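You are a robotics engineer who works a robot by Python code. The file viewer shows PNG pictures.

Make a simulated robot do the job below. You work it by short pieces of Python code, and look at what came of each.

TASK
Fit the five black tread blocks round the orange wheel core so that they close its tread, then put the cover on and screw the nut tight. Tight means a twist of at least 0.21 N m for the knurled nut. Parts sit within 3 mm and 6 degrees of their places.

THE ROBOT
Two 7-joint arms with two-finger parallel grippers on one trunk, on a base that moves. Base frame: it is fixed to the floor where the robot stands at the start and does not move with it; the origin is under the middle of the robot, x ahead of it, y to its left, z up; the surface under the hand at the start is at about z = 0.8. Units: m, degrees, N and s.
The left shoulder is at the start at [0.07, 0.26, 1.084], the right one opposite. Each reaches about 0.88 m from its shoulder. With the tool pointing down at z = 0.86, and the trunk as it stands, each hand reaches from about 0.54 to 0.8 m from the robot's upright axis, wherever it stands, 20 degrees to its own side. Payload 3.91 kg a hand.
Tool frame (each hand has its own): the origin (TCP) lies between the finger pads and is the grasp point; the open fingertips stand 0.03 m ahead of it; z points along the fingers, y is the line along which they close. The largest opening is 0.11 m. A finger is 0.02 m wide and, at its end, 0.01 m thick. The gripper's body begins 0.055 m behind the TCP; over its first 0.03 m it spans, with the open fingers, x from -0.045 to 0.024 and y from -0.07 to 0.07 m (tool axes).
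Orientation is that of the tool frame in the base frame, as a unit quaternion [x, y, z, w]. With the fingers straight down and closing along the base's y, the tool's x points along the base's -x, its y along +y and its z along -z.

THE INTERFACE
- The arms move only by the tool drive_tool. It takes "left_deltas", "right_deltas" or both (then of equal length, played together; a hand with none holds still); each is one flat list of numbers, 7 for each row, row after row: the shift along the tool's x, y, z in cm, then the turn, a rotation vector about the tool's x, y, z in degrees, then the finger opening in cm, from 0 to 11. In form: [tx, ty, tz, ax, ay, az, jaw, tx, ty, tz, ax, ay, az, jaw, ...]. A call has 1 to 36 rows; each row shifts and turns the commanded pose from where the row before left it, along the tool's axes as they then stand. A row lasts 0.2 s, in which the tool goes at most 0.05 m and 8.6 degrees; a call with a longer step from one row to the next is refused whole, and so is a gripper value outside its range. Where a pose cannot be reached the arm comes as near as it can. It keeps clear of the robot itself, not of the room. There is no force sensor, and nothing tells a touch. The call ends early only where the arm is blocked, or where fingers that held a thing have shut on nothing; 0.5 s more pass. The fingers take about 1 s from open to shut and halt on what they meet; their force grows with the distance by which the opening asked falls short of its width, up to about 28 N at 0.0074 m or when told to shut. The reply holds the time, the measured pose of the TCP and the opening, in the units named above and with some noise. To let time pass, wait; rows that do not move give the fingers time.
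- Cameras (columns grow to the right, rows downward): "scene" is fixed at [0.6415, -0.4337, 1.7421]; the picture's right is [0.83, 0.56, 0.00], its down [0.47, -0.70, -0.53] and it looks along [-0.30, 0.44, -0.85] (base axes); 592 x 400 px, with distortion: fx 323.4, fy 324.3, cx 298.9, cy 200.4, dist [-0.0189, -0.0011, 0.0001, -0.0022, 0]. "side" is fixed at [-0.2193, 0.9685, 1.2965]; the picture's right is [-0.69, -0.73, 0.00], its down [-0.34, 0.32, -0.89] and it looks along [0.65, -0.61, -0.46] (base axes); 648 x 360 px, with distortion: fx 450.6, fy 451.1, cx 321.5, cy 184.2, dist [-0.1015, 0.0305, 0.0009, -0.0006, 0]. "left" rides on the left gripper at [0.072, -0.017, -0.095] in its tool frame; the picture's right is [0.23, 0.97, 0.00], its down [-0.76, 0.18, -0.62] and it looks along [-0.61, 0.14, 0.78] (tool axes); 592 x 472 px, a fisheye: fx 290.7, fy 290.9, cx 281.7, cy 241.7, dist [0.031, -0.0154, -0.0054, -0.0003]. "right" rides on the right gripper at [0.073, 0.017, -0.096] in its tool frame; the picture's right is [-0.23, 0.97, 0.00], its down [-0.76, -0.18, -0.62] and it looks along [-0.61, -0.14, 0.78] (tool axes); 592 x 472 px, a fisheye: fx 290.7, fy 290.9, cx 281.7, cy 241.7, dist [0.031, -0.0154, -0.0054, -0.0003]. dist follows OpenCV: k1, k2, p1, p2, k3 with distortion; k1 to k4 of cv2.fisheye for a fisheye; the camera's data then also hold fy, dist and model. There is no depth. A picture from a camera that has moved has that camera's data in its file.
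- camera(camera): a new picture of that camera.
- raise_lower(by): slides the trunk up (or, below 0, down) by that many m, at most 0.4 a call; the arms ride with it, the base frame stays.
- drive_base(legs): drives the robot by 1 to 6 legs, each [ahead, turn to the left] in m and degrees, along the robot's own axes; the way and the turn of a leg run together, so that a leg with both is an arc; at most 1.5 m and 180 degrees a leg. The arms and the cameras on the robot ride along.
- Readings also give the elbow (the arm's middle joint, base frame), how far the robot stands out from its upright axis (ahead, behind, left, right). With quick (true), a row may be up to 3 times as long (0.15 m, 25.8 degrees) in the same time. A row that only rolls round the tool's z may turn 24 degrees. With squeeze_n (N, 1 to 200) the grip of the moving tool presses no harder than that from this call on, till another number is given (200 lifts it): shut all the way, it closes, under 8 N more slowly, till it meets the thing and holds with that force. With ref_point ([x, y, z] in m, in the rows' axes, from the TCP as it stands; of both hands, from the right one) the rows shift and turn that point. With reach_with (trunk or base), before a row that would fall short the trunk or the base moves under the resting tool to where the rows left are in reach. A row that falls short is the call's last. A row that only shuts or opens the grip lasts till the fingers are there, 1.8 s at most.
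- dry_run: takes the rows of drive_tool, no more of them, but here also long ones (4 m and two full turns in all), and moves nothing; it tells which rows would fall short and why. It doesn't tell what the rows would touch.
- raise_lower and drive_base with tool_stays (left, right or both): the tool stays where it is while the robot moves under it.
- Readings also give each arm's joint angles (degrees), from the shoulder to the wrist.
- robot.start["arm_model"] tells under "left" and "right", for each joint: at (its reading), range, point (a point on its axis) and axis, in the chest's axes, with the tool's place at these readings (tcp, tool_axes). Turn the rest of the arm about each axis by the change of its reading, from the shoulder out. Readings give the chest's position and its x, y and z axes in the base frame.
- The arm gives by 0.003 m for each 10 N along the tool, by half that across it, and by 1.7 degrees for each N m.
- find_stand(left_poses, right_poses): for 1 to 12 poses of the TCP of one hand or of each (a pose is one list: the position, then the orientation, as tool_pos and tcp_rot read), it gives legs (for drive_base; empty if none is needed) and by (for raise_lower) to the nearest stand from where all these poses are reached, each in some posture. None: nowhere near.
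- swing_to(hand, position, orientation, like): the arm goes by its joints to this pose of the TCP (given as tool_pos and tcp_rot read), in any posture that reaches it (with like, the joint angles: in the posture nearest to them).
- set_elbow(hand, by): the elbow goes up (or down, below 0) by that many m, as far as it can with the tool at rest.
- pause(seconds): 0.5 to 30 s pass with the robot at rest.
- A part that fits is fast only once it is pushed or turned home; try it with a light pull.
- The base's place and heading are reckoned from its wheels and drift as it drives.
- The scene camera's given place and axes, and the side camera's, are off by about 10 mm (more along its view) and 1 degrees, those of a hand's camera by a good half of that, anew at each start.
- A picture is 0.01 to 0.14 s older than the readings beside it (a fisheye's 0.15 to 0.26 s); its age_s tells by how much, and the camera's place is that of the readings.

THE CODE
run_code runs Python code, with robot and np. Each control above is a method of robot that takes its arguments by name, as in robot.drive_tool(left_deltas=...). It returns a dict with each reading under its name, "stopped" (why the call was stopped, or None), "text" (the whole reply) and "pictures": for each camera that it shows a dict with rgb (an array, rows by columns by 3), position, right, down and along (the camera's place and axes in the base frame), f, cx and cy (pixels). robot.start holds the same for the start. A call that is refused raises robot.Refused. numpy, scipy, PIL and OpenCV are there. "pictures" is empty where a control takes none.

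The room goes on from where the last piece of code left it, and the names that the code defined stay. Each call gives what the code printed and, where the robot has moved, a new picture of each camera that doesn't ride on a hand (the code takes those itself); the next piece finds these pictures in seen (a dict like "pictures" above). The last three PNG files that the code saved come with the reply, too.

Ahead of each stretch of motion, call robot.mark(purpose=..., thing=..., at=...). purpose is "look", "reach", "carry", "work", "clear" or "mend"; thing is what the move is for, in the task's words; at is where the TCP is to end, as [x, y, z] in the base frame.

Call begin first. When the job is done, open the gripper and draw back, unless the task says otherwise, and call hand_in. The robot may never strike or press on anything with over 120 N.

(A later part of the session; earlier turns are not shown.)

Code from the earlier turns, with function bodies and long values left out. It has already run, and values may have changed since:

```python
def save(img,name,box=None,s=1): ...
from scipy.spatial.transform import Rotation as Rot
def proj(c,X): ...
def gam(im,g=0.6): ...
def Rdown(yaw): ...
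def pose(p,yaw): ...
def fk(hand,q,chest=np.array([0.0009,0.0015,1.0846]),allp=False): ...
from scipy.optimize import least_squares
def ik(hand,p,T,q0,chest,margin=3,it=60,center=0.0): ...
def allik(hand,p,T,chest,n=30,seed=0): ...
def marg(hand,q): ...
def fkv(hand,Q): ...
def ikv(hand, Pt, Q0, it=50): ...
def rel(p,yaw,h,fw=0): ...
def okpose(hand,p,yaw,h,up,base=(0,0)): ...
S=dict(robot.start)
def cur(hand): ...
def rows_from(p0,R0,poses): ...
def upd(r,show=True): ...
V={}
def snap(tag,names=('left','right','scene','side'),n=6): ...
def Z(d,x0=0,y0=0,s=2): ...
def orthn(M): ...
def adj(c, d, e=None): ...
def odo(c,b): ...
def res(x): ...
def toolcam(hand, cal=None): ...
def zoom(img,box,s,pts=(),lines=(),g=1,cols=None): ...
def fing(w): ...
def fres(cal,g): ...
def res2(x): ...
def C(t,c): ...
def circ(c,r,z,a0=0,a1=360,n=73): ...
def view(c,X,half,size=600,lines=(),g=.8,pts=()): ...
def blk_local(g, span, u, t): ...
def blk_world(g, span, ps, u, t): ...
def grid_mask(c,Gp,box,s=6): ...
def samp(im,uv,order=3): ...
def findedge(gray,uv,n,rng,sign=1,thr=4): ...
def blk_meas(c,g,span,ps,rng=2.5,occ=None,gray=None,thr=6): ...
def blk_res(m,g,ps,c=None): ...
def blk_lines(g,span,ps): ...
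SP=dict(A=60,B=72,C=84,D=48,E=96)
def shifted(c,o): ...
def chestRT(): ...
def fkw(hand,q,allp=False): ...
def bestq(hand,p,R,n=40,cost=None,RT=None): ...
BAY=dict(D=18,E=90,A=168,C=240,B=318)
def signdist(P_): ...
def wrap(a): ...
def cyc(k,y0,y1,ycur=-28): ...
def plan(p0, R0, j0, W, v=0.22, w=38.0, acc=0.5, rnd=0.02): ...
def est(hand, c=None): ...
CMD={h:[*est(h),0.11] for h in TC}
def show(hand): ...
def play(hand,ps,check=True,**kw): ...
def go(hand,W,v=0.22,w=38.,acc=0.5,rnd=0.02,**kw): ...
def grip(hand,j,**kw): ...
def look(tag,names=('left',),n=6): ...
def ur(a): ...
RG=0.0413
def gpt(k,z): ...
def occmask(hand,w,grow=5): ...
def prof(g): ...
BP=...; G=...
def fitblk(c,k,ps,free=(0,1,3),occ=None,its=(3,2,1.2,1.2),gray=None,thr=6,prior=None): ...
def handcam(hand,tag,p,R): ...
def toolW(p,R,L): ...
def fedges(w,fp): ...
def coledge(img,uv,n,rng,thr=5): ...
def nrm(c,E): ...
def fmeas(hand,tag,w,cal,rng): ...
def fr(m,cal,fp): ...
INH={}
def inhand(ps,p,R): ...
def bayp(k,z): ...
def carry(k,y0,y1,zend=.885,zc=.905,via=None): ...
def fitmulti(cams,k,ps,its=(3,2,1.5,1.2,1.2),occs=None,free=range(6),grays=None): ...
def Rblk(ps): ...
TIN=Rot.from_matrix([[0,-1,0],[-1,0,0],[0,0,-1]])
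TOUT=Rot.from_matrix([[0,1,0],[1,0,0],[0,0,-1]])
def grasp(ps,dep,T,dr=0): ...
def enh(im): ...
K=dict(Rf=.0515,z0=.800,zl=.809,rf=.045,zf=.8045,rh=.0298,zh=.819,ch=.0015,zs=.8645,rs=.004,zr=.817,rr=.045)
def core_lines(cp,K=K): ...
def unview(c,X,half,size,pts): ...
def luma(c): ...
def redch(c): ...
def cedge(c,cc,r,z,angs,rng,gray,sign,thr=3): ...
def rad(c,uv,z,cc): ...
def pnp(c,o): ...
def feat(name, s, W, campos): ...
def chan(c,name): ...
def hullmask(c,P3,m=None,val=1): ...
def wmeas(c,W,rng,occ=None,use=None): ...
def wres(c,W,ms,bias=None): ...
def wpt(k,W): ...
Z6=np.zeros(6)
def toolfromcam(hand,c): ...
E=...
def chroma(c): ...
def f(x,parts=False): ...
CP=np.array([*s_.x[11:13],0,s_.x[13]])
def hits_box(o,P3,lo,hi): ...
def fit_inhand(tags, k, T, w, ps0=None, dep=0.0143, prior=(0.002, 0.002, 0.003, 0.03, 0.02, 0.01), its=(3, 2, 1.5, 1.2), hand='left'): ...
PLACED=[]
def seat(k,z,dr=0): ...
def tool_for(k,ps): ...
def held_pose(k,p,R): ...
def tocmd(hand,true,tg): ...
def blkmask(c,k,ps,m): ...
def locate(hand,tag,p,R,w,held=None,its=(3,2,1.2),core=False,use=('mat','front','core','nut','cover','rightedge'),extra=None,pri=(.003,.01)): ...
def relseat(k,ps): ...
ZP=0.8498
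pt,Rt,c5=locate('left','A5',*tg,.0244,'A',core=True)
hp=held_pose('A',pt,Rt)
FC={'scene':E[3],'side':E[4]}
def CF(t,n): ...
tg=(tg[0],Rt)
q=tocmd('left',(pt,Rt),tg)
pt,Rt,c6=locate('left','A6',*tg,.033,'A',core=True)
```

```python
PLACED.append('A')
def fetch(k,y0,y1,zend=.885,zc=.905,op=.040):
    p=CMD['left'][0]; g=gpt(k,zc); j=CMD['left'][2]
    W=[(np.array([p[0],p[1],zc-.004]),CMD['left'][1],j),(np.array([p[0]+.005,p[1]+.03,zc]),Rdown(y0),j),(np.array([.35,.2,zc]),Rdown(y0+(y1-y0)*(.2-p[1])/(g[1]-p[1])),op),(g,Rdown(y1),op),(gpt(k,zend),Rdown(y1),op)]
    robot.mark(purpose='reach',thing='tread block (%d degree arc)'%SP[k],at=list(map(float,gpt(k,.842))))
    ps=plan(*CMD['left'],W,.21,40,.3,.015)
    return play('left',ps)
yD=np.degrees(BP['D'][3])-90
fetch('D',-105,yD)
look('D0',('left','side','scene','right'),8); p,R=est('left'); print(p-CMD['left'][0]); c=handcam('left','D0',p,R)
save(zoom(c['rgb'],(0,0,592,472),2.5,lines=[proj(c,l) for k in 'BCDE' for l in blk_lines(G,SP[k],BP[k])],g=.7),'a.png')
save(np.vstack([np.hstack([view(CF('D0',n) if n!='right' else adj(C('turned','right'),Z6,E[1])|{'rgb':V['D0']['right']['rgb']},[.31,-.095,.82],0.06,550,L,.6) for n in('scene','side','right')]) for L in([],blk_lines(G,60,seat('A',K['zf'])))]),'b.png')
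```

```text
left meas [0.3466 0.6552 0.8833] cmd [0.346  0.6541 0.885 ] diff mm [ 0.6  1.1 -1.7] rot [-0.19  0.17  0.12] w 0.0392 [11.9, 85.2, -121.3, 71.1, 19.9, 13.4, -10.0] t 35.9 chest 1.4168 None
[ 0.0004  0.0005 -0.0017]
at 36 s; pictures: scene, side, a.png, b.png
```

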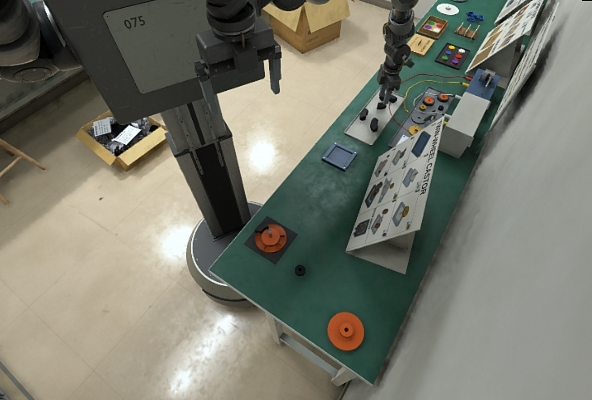

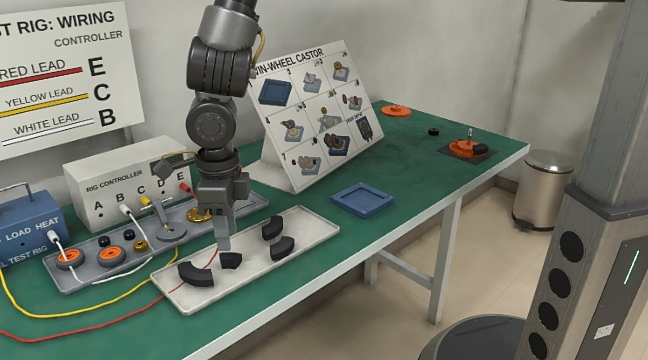

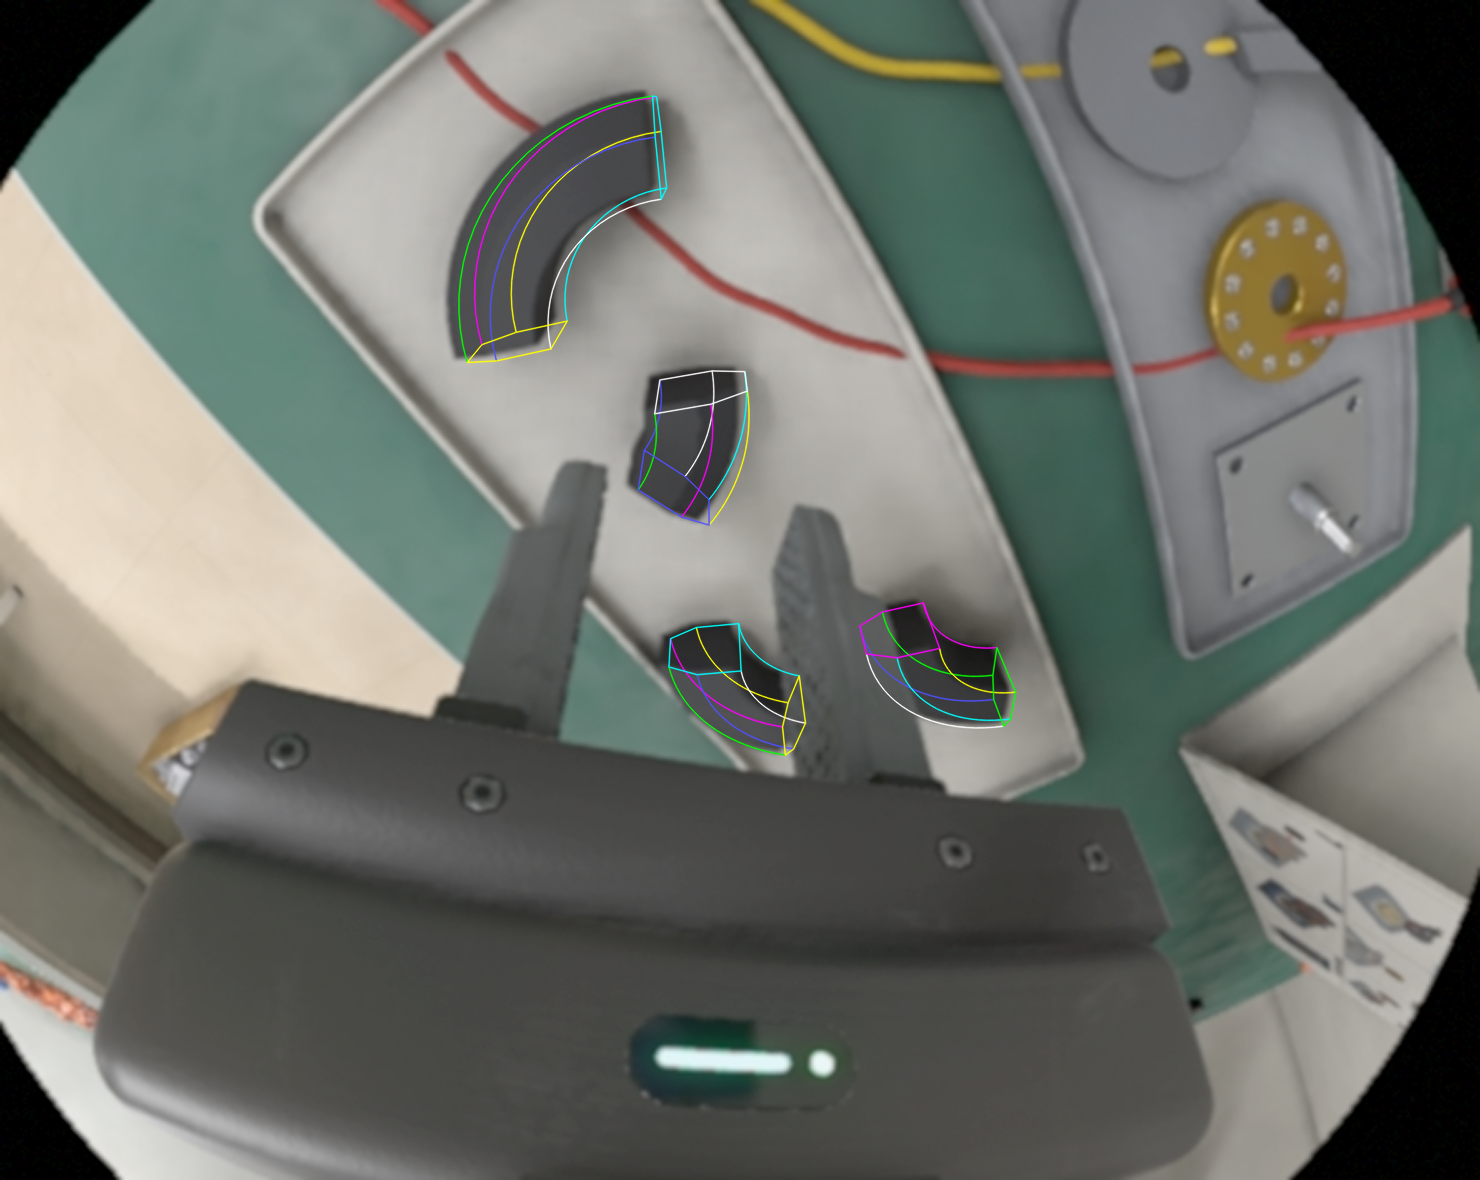

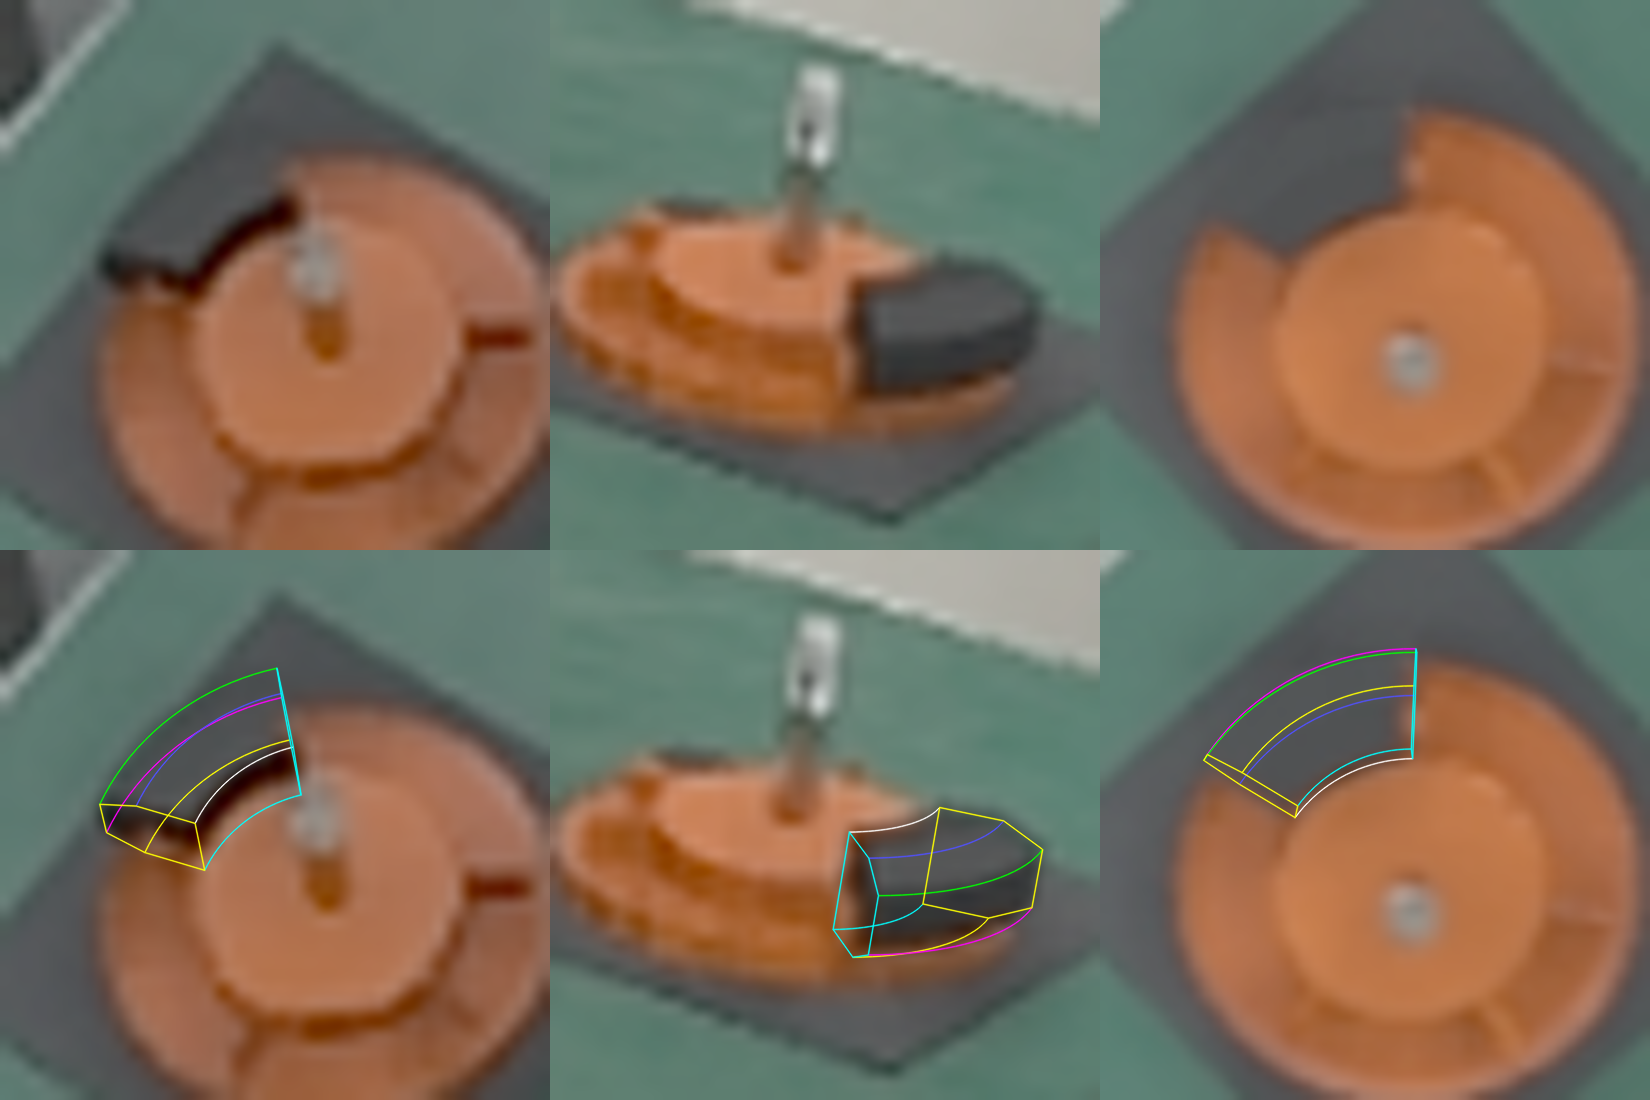

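```python
def trayloc(c0,ks,occ,x=None,its=(6,4,2,1.2)):
    x=np.zeros(6) if x is None else x
    for rng in its:
        ms=[(k,blk_meas(adj(c0,Z6,x),G,SP[k],BP[k],rng,occ)) for k in ks]
        s=least_squares(lambda x:np.concatenate([blk_res(m,G,BP[k],adj(c0,Z6,x))/(.25*max(1,rng/2)) for k,m in ms if len(m['e'])]+[x/np.r_[[.003]*3,[.008]*3]]),x,loss='soft_l1',x_scale='jac'); x=s.x
    return x
BP['A']=np.array([.3341,.4607,.8025,np.radians(-93.35)])
tv=[C('start','left'),C('turned','side'),C('turned','scene'),C('A0','left'),c]; to=[None,None,None,occmask('left',.042),occmask('left',.040)]; tk=['ABCDE']*4+['BCDE']
TE=np.array([trayloc(cc,ks,o_,its=(2,1.5) if i<3 else (6,4,2)) for i,(cc,ks,o_) in enumerate(zip(tv,tk,to))])
for it in range(2):
    ms=[(i,k,blk_meas(adj(cc,Z6,TE[i]),G,SP[k],BP[k],1.3,to[i])) for i,cc in enumerate(tv) for k in tk[i]]
    def un(x): return x[:9],{k:np.array([x[10+3*i],x[11+3*i],x[9],x[12+3*i]]) for i,k in enumerate(SP)},x[28:].reshape(-1,6)
    def f(x):
        g,bp_,e=un(x); cs_=[adj(cc,Z6,ee) for cc,ee in zip(tv,e)]
        return np.concatenate([(blk_res(m,g,bp_[k],cs_[i])+x[25+[0,1,2,0,0][i]])/.25 for i,k,m in ms]+[(e/np.r_[[.002]*3,[.006]*3]).ravel()])
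    s_=least_squares(f,np.r_[G,BP['A'][2],np.ravel([BP[k][[0,1,3]] for k in SP]),0,0,0,TE.ravel()],loss='soft_l1',x_scale='jac',max_nfev=20)
    G,BP,TE=un(s_.x)
sd=np.sqrt(np.diag(np.linalg.inv(s_.jac.T@s_.jac)))
print(G*1e3,sd[:9]*1e3,s_.x[25:28],np.sqrt(np.mean(s_.fun**2)));print(TE)
for k in BP: print(k,BP[k][:3],np.degrees(BP[k][3]))
cD=adj(c,Z6,TE[-1]); pt,Rt=toolfromcam('left',cD); print(pt,pt-p,(Rt*R.inv()).as_rotvec(degrees=True))
print(fitblk(cD,'D',BP['D'],(0,1,2,3),to[-1]))
save(np.vstack([np.hstack([view(cD,BP[k][:3]+[0,0,.01],0.045,480,blk_lines(G,SP[k],BP[k]) if ov else [],.5) for k in 'DEB']) for ov in(0,1)]),'a.png')
```

```text
[30.4445 53.6631 22.6357  9.3155  4.5621  1.5011  1.3635  9.8637  4.3496] [0.1321 0.1708 0.1426 0.5849 0.118  0.1301 3.5725 0.8777 0.1365] [-0.1821 -0.0134 -0.0704] 0.8219348947211779
[[-0.0028  0.002   0.0002 -0.0057 -0.0063  0.0011]
 [ 0.0011  0.0006  0.0013 -0.0024  0.0048  0.0011]
 [ 0.0005 -0.0002 -0.0004  0.0015 -0.0022  0.0025]
 [-0.0005 -0.0005 -0.0003 -0.0001 -0.0007 -0.0002]
 [ 0.0008 -0.0019 -0.0006 -0.0047  0.0032  0.0019]]
A [0.3331 0.4601 0.8025] -93.42732463019988
B [0.3073 0.5668 0.8025] 190.73693117312908
C [0.3696 0.5363 0.8025] 205.89370828030425
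D [0.3437 0.6549 0.8025] -45.69731253383371
E [0.3465 0.7224 0.8025] 109.81586961154618
[0.347  0.6522 0.8832] [ 0.0006 -0.0024 -0.0001] [-0.2688  0.1835  0.1062]
(array([ 0.3433,  0.6543,  0.8011, -0.8013]), 58, np.float64(0.1394273285478307))
at 36 s; pictures: a.png
```

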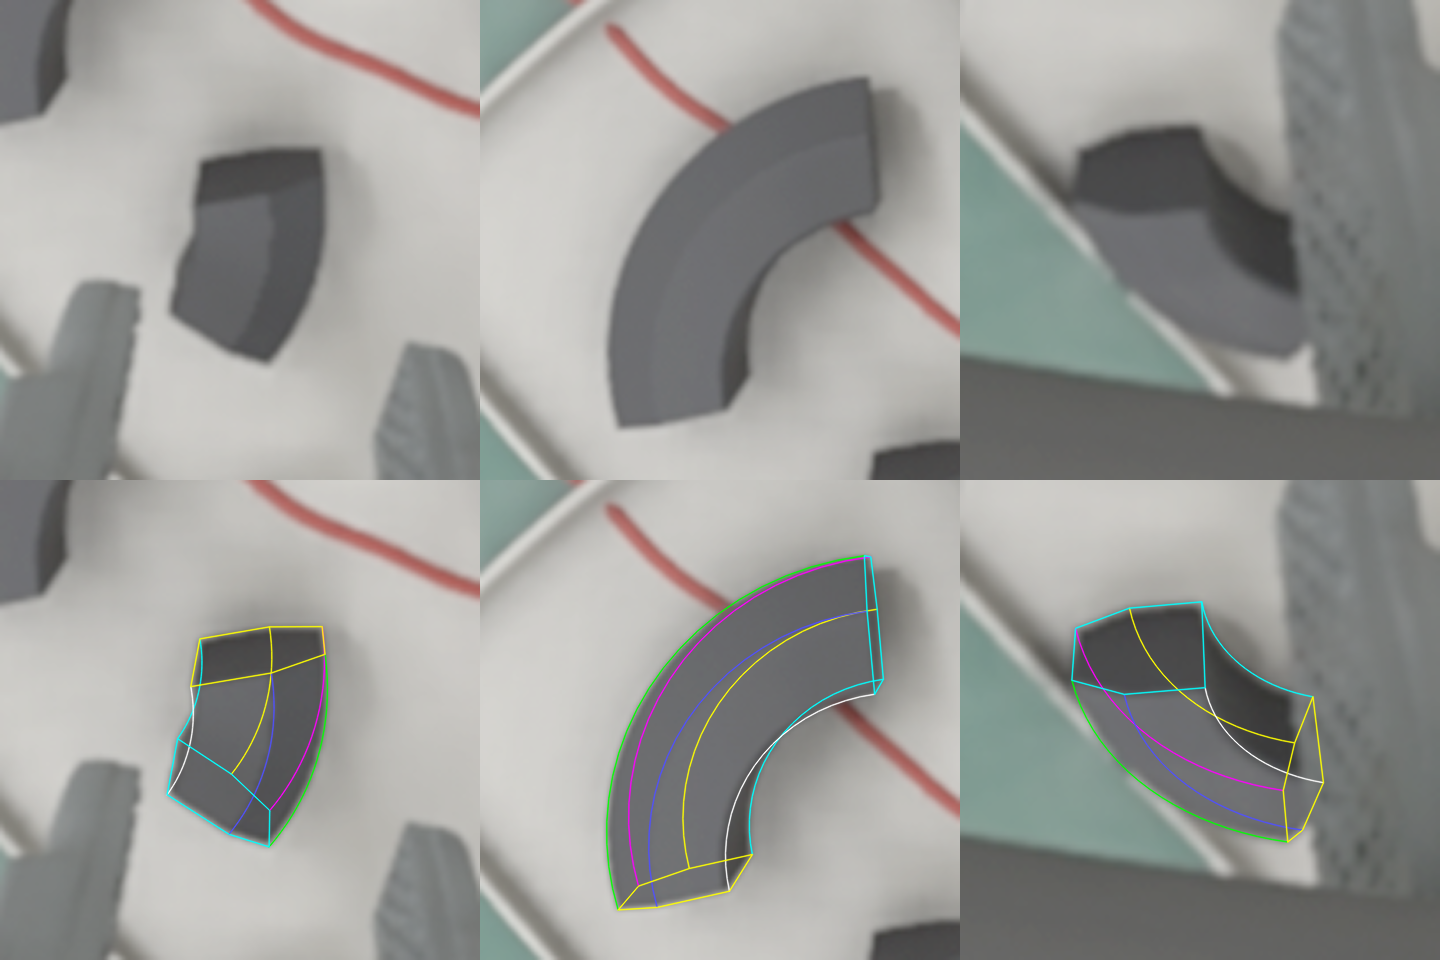

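```python
def tocmd2(read,true,tg): return tg[0]-(true[0]-read[0]),read[1]*true[1].inv()*tg[1]
def straddle(k,T,read,true,dep=.015,op=.040):
    tg=grasp(BP[k],dep,T); q=tocmd2(read,true,tg)
    go('left',[(q[0]+[0,0,.022],q[1],op),(*q,op)],v=.08,acc=.15,rnd=.006)
    look(k+'1'); c=handcam('left',k+'1',*tg); ps,n,e=fitblk(c,k,BP[k],(0,1,2,3),occmask('left',op),its=(5,3,2,1.2,1.2))
    t2=grasp(ps,dep,T); d=t2[0]-tg[0]; print('offset mm (radial,tang,up)',(Rblk(ps).inv().apply(d)*1e3).round(2),'yaw',np.degrees(ps[3]-BP[k][3]).round(2),n,round(e,2))
    save(view(c,ps[:3]+[0,0,.02],0.05,700,blk_lines(G,SP[k],ps)+toolW(*tg,fing(op)),.6),'a.png')
    return d
d=straddle('D',TOUT,(p,R),(pt,Rt))
```

```text
left meas [0.3435 0.6554 0.8391] cmd [0.3441 0.6564 0.8403] diff mm [-0.6 -1.  -1.2] rot [-0.14 -0.14  0.21] w 0.0392 [6.6, 77.0, -120.7, 61.2, 24.2, 13.3, -4.6] t 37.6 chest 1.4168 None
offset mm (radial,tang,up) [-1.62 -0.11  2.62] yaw -0.42 54 0.18
at 38 s; pictures: scene, side, a.png
```

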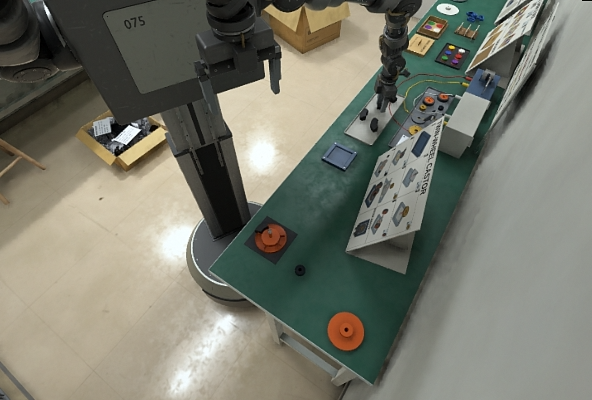

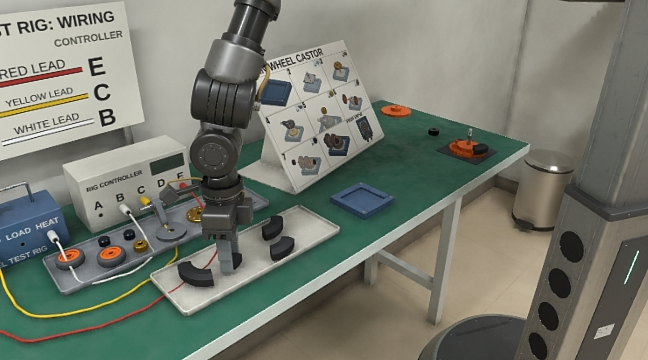

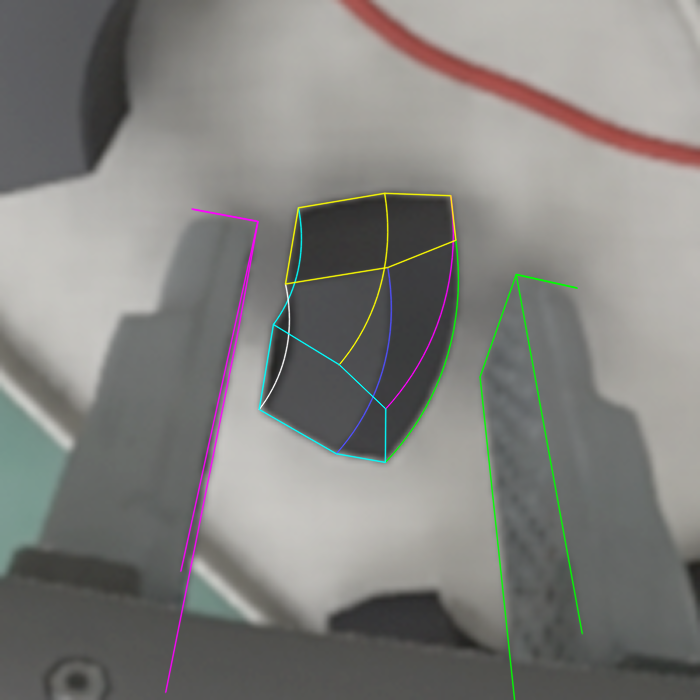

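```python
def bayp(k,z): return np.array([*(CP[:2]+RG*ur(np.radians(BAY[k])+CP[3])[:2]),z])
OFFC=np.array([-.0025,.0012,0.0])   # command minus true place near the core
def close_and_carry(k,d,y0,y1,zend=.872,zc=.908):
    p=CMD['left'][0]+d; R=CMD['left'][1]
    play('left',[(p,R,.032),(p,R,0.0)],False); look(k+'2'); w=S['left_width']; assert .022<w<.027
    b=bayp(k,zc)+OFFC
    W=[(p+[0,0,.035],R,0),(np.array([p[0],p[1]-.02,zc]),Rdown(y0),0),(np.array([.35,.2,zc]),Rdown(y0+(y1-y0)*(p[1]-.2)/(p[1]-b[1])),0),(b,Rdown(y1),0),(bayp(k,zend)+OFFC,Rdown(y1),0)]
    robot.mark(purpose='carry',thing='tread block (%d degree arc) to its bay in the wheel core'%SP[k],at=list(map(float,bayp(k,.85))))
    go('left',W,v=.2,w=40,acc=.22,rnd=.015)
    look(k+'3',('left','side','scene'),8)
close_and_carry('D',d*[.7,.7,.55],yD,BAY['D']+np.degrees(CP[3])-90)
def assess(k,T,tags):
    rd=est('left'); w=S['left_width']
    INH[k],im=fit_inhand([k+'2'],k,T,w,prior=(.002,.002,.003,.03,.008,.004))
    INH[k],im=fit_inhand(tags,k,T,w,prior=(.002,.002,.003,.03,.008,.004))
    pt,Rt,c=locate('left',tags[-1],rd[0]-OFFC,rd[1],w,k,its=(7,4,2,1.2),core=True); print(relseat(k,held_pose(k,pt,Rt)),'cmd-read',(CMD['left'][0]-rd[0])*1e3)
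    save(np.hstack([im,view(c,[*CP[:2],.82],0.07,700,core_lines(CP),.7)]),'a.png')
    save(np.hstack([view(c,[*CP[:2],.82],0.07,900,L,.55) for L in([],[l for kk in PLACED for l in blk_lines(G,SP[kk],seat(kk,K['zf']))])]),'b.png')
    return rd,(pt,Rt),c
rd,tr,c=assess('D',TOUT,['D2','D3'])
```

```text
left meas [0.344  0.6567 0.8409] cmd [0.3432 0.6572 0.8417] diff mm [ 0.8 -0.5 -0.8] rot [-0.14 -0.14  0.21] w 0.0239 [6.5, 77.2, -120.7, 61.2, 24.4, 13.4, -4.6] t 38.3 chest 1.4168 None
left meas [ 0.3632 -0.0875  0.87  ] cmd [ 0.3612 -0.0858  0.872 ] diff mm [ 2.  -1.7 -2. ] rot [-0.14 -0.18 -0.3 ] w 0.0238 [62.5, 11.3, -112.9, 96.6, -64.4, -30.1, 128.0] t 44.3 chest 1.414 None
in hand mm [-0.01 -0.74  1.79] deg [-0.5   0.04  0.02] [18] rms 0.12 [0.093  0.1977 0.2898 0.2324 0.4397 0.2251]
in hand mm [-0.07 -0.46  2.23] deg [-0.73  0.11  0.09] [19, 21] rms 0.29 [0.097  0.1996 0.2928 0.2244 0.4523 0.241 ]
located [ 0.3639 -0.088   0.8693] d mm [-0.8   0.87 -0.46] deg [ 0.06 -0.02 -0.1 ] core mm [-0.1   0.25] [('mat', 42, 0.29), ('front', 15, 0.17), ('core', 28, 0.28), ('nut', 8, 0.43)]
radial -0.03 tang -1.50 up 25.92 mm, yaw -1.03 tilt 0.05 -0.09 cmd-read [-1.0165  1.8544  2.2598]
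at 44 s; pictures: scene, side, a.png, b.png
```

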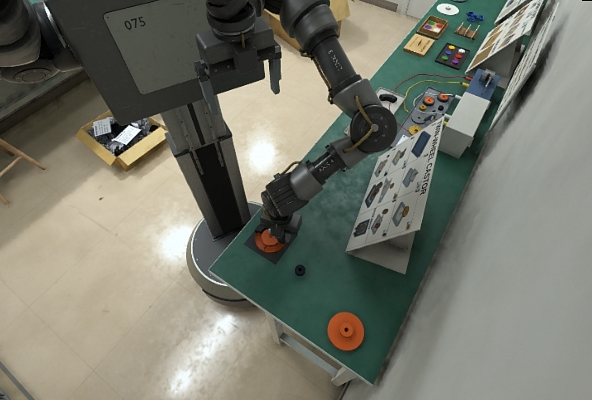

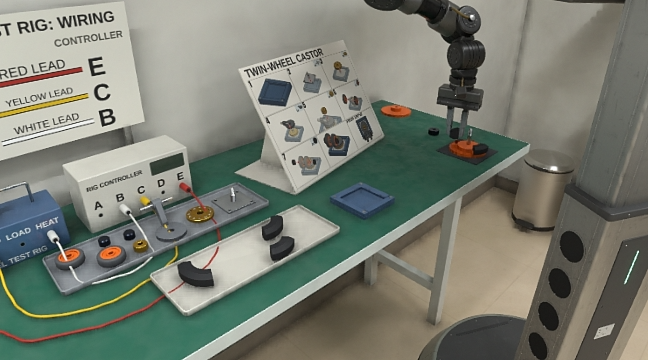

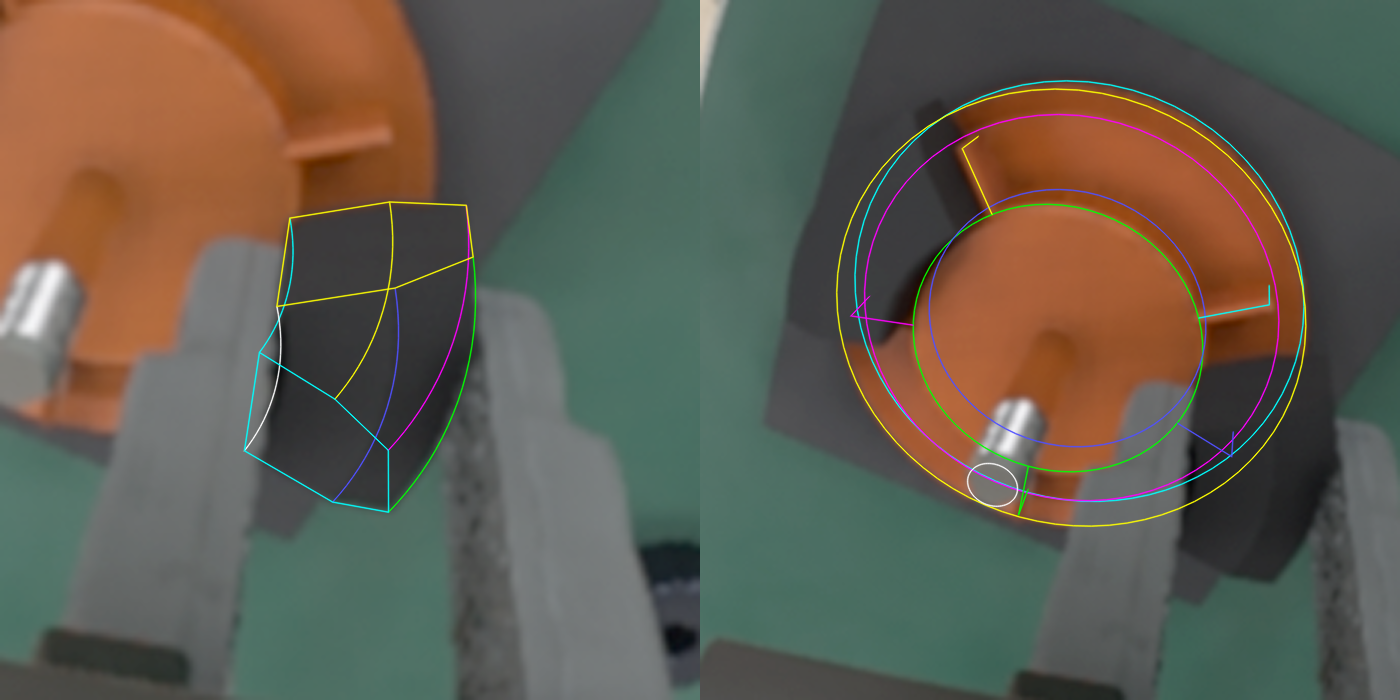

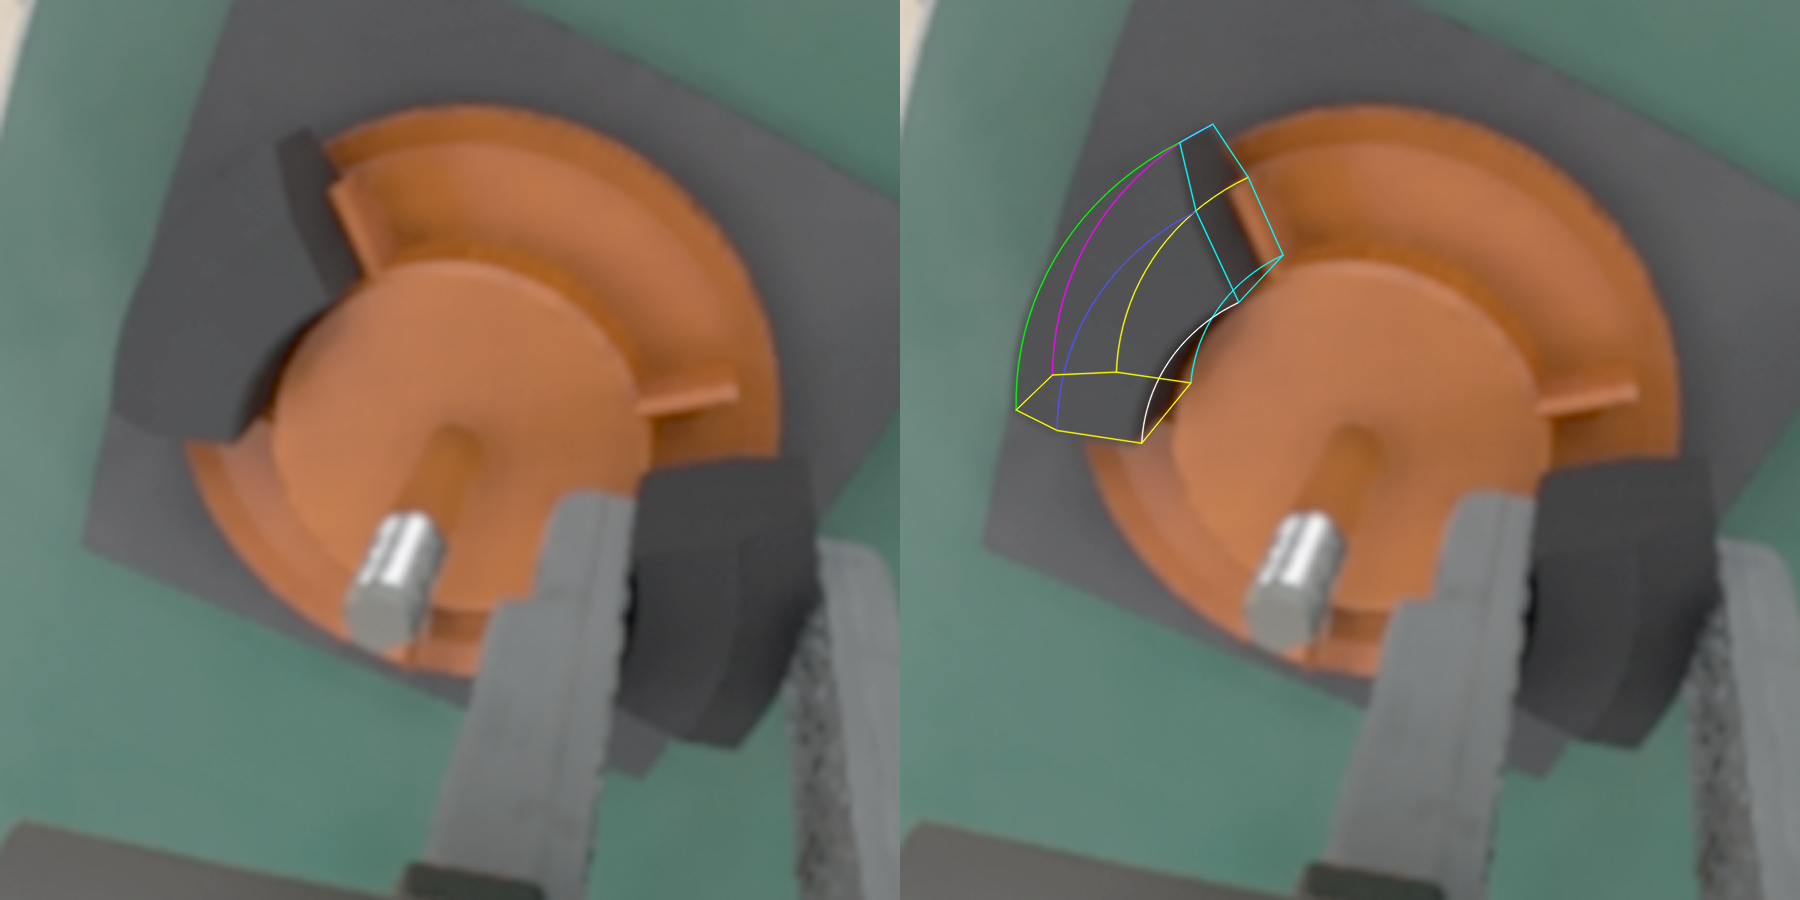

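```python
INH['D'],im=fit_inhand(['D2'],'D',TOUT,.0239,prior=(.002,.002,.003,.03,.008,.004))
def lower1(k,rd,tr,z=.8215,fr_=.6):
    tg=tool_for(k,seat(k,z,.0004)); q=tocmd2(rd,tr,tg); q1=tocmd('left',tr,tg); q=(fr_*q[0]+(1-fr_)*q1[0],Rot.concatenate([q[1],q1[1]]).mean())
    go('left',[(*q,0)],v=.03,acc=.08)
    look(k+'4',('left',),8); pt,Rt,c=locate('left',k+'4',*tg,S['left_width'],k,core=True); hp=held_pose(k,pt,Rt); rd=est('left'); print(relseat(k,hp),'cmd-read',(CMD['left'][0]-rd[0])*1e3)
    save(np.hstack([view(c,seat(k,.815)[:3],0.055,800,L,.7) for L in([],core_lines(CP)+blk_lines(G,SP[k],hp))]),'a.png')
    return rd,(pt,Rt),c
rd,tr,c=lower1('D',rd,tr)
```

```text
in hand mm [-0.01 -0.74  1.79] deg [-0.5   0.04  0.02] [18] rms 0.12 [0.093  0.1977 0.2898 0.2324 0.4397 0.2251]
left meas [ 0.362  -0.0842  0.8577] cmd [ 0.3618 -0.0851  0.8594] diff mm [ 0.2  0.9 -1.7] rot [ 0.02 -0.32  0.15] w 0.0238 [61.2, 11.5, -113.1, 94.6, -62.9, -30.6, 126.7] t 45.5 chest 1.4139 None
located [ 0.3645 -0.0874  0.8589] d mm [ 0.59 -1.27  0.9 ] deg [ 0.2  -0.11 -0.25] core mm [0.02 0.19] [('mat', 41, 0.25), ('front', 14, 0.19), ('core', 29, 0.33), ('nut', 6, 0.51)]
radial 0.71 tang -1.27 up 15.14 mm, yaw -0.25 tilt 0.16 -0.16 cmd-read [ 0.5322 -0.2479  1.7385]
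at 45 s; pictures: scene, side, a.png
```

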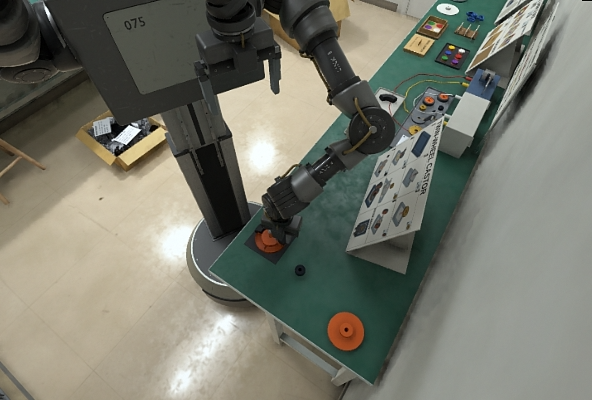

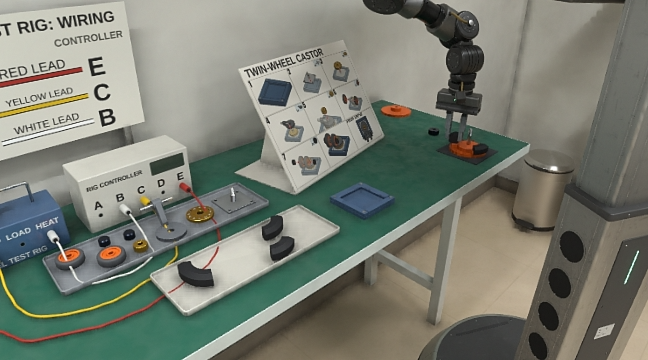

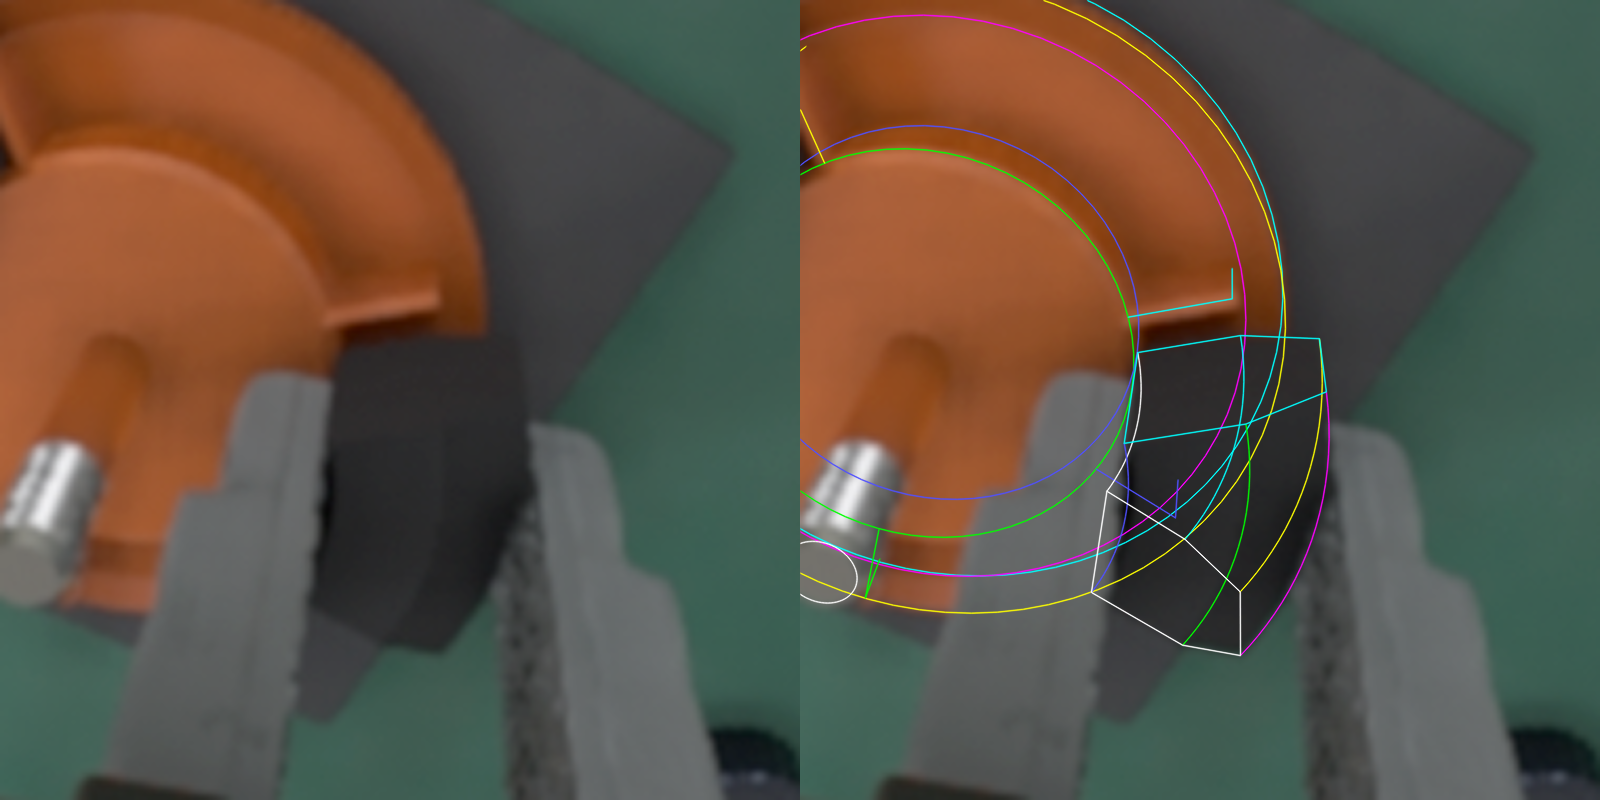

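```python
def lower2(k,tr,dt=0.,dr=.0005):
    s=seat(k,.81,dr); tg=tool_for(k,s); tg=(tg[0]+dt*ur(s[3]+np.pi/2),tg[1]); tg[0][2]=ZP; q=tocmd('left',tr,tg); p0=CMD['left'][0]
    go('left',[(np.array([*q[0][:2],p0[2]-.003]),q[1],0),(*q,0)],v=.025,acc=.08,rnd=.001)
    look(k+'5',('left',),6); pt,Rt,c5=locate('left',k+'5',*tg,S['left_width'],k,core=True); hp=held_pose(k,pt,Rt); print(relseat(k,hp))
    ims=[view(c5,seat(k,.815)[:3],0.055,600,[],.6)]
    if pt[2]-ZP<.002 and np.linalg.norm((pt-tg[0])[:2])<.0015:
        robot.mark(purpose='clear',thing='tread block (%d degree arc), seated'%SP[k],at=list(map(float,bayp(k,.9))))
        grip('left',.033); look(k+'6',('left',),6); pt,Rt,c6=locate('left',k+'6',pt,Rt,.033,k,core=True); PLACED.append(k)
        ims+=[view(c6,seat(k,.815)[:3],0.055,600,[],.6),view(c6,seat(k,.815)[:3],0.055,600,blk_lines(G,SP[k],seat(k,K['zf'])),.6)]
    else: print('NOT released')
    save(np.hstack(ims),'a.png'); return pt,Rt
tr=lower2('D',tr,-.0002)
```

```text
left meas [ 0.3617 -0.085   0.8502] cmd [ 0.3613 -0.084   0.8503] diff mm [ 0.4 -1.  -0.1] rot [-0.04  0.19 -0.1 ] w 0.0238 [60.4, 11.8, -113.2, 93.4, -61.4, -30.3, 124.8] t 46.3 chest 1.414 None
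located [ 0.3645 -0.0857  0.8515] d mm [0.43 0.66 1.72] deg [-0.09  0.53  0.13] core mm [0.25 0.16] [('mat', 41, 0.33), ('front', 13, 0.21), ('core', 27, 0.26), ('nut', 3, 0.26)]
radial 0.76 tang 0.35 up 7.74 mm, yaw 0.13 tilt 0.06 0.54
left meas [ 0.3613 -0.0852  0.8502] cmd [ 0.3613 -0.084   0.8503] diff mm [-0.  -1.2 -0.1] rot [-0.04  0.19 -0.19] w 0.0331 [60.4, 11.8, -113.2, 93.3, -61.4, -30.3, 124.7] t 47.1 chest 1.4139 None
located [ 0.3648 -0.0861  0.8499] d mm [ 0.4  -0.46 -1.6 ] deg [0.05 0.21 0.01] core mm [0.19 0.23] [('mat', 42, 0.32), ('front', 13, 0.21), ('core', 26, 0.28)]
at 47 s; pictures: scene, side, a.png
```

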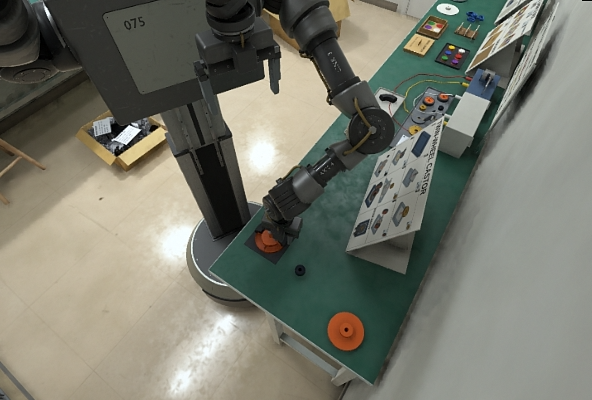

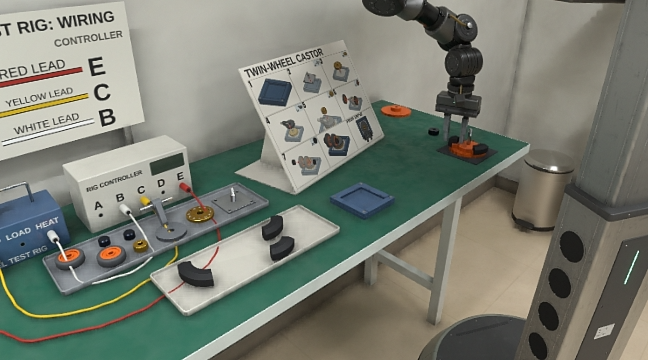

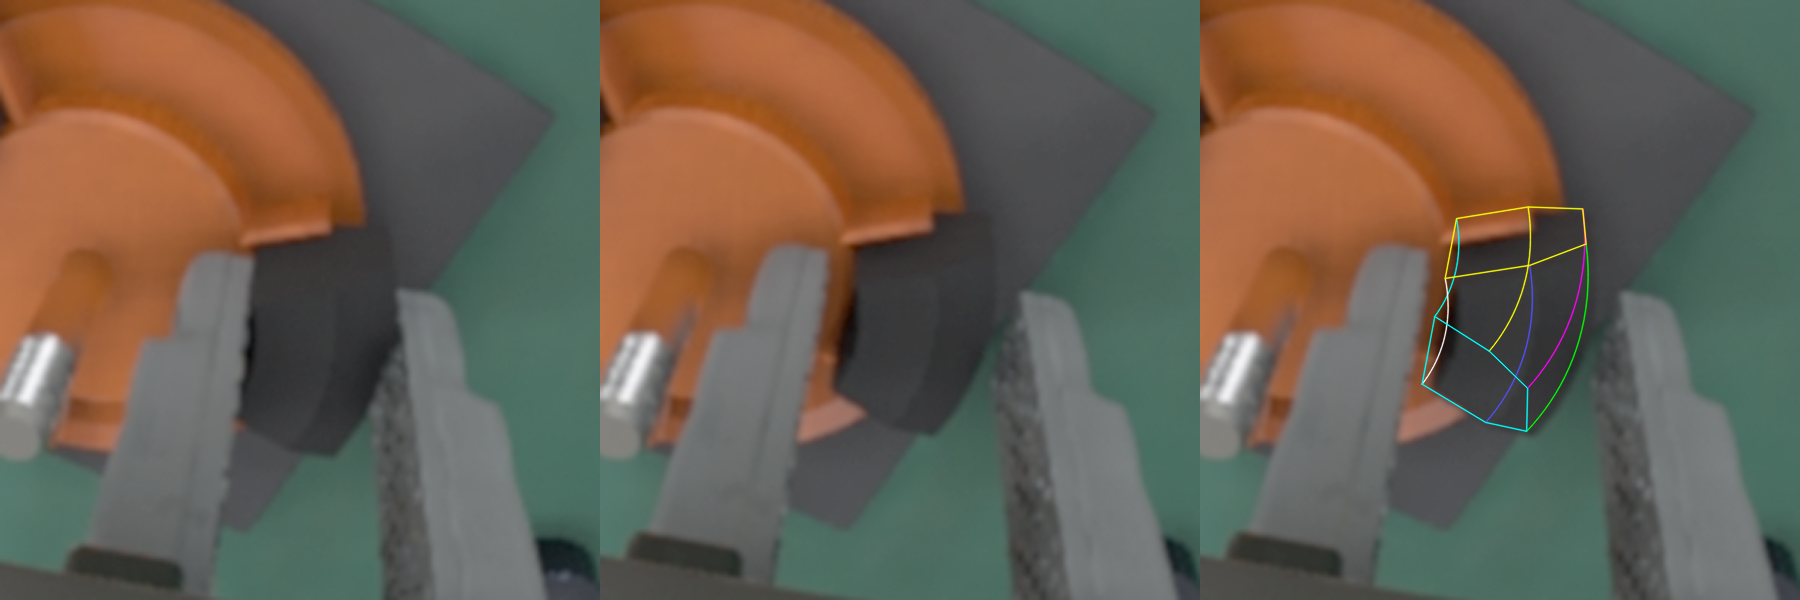

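```python
_plan=plan
def plan(*a,**k):
    ps=_plan(*a,**k); return ps+[ps[-1]]   # one settling row: pictures are 0.2 s old
yE=np.degrees(BP['E'][3])+90-360
fetch('E',-76,yE)
def overtray(k,ks):
    look(k+'0',('left','side','scene','right'),8); rd=est('left'); print('read-cmd',(rd[0]-CMD['left'][0])*1e3); c=handcam('left',k+'0',*rd); o_=occmask('left',.04)
    x=trayloc(c,ks,o_); c=adj(c,Z6,x); tr=toolfromcam('left',c); print('true-read',(tr[0]-rd[0])*1e3,(tr[1]*rd[1].inv()).as_rotvec(degrees=True))
    ps,n,e=fitblk(c,k,BP[k],(0,1,2,3),o_); print(ps-BP[k],n,e)
    save(zoom(c['rgb'],(60,0,532,340),2.5,lines=[proj(c,l) for k in ks for l in blk_lines(G,SP[k],BP[k])],g=.7),'a.png')
    save(np.vstack([np.hstack([view(CF(k+'0',n) if n!='right' else adj(C('turned','right'),Z6,E[1])|{'rgb':V[k+'0']['right']['rgb']},[.324,-.098,.82],0.07,500,L,.6) for n in('scene','side','right')]) for L in([],[l for kk in PLACED for l in blk_lines(G,SP[kk],seat(kk,K['zf']))])]),'b.png')
    return rd,tr
rd,tr=overtray('E','BCE')
```

```text
left meas [0.3468 0.7232 0.8834] cmd [0.3461 0.7236 0.885 ] diff mm [ 0.7 -0.4 -1.6] rot [-0.36  0.05 -0.01] w 0.039 [-7.1, 75.4, -119.2, 42.9, 39.2, 23.9, -15.6] t 52.5 chest 1.4148 None
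read-cmd [-0.4456 -0.7175 -1.8483]
true-read [ 2.3239 -2.1233  2.1023] [ 0.4715 -0.4062  0.0498]
[-0.0001 -0.     -0.0002 -0.0014] 57 0.18181060542089028
at 52 s; pictures: scene, side, a.png, b.png
```

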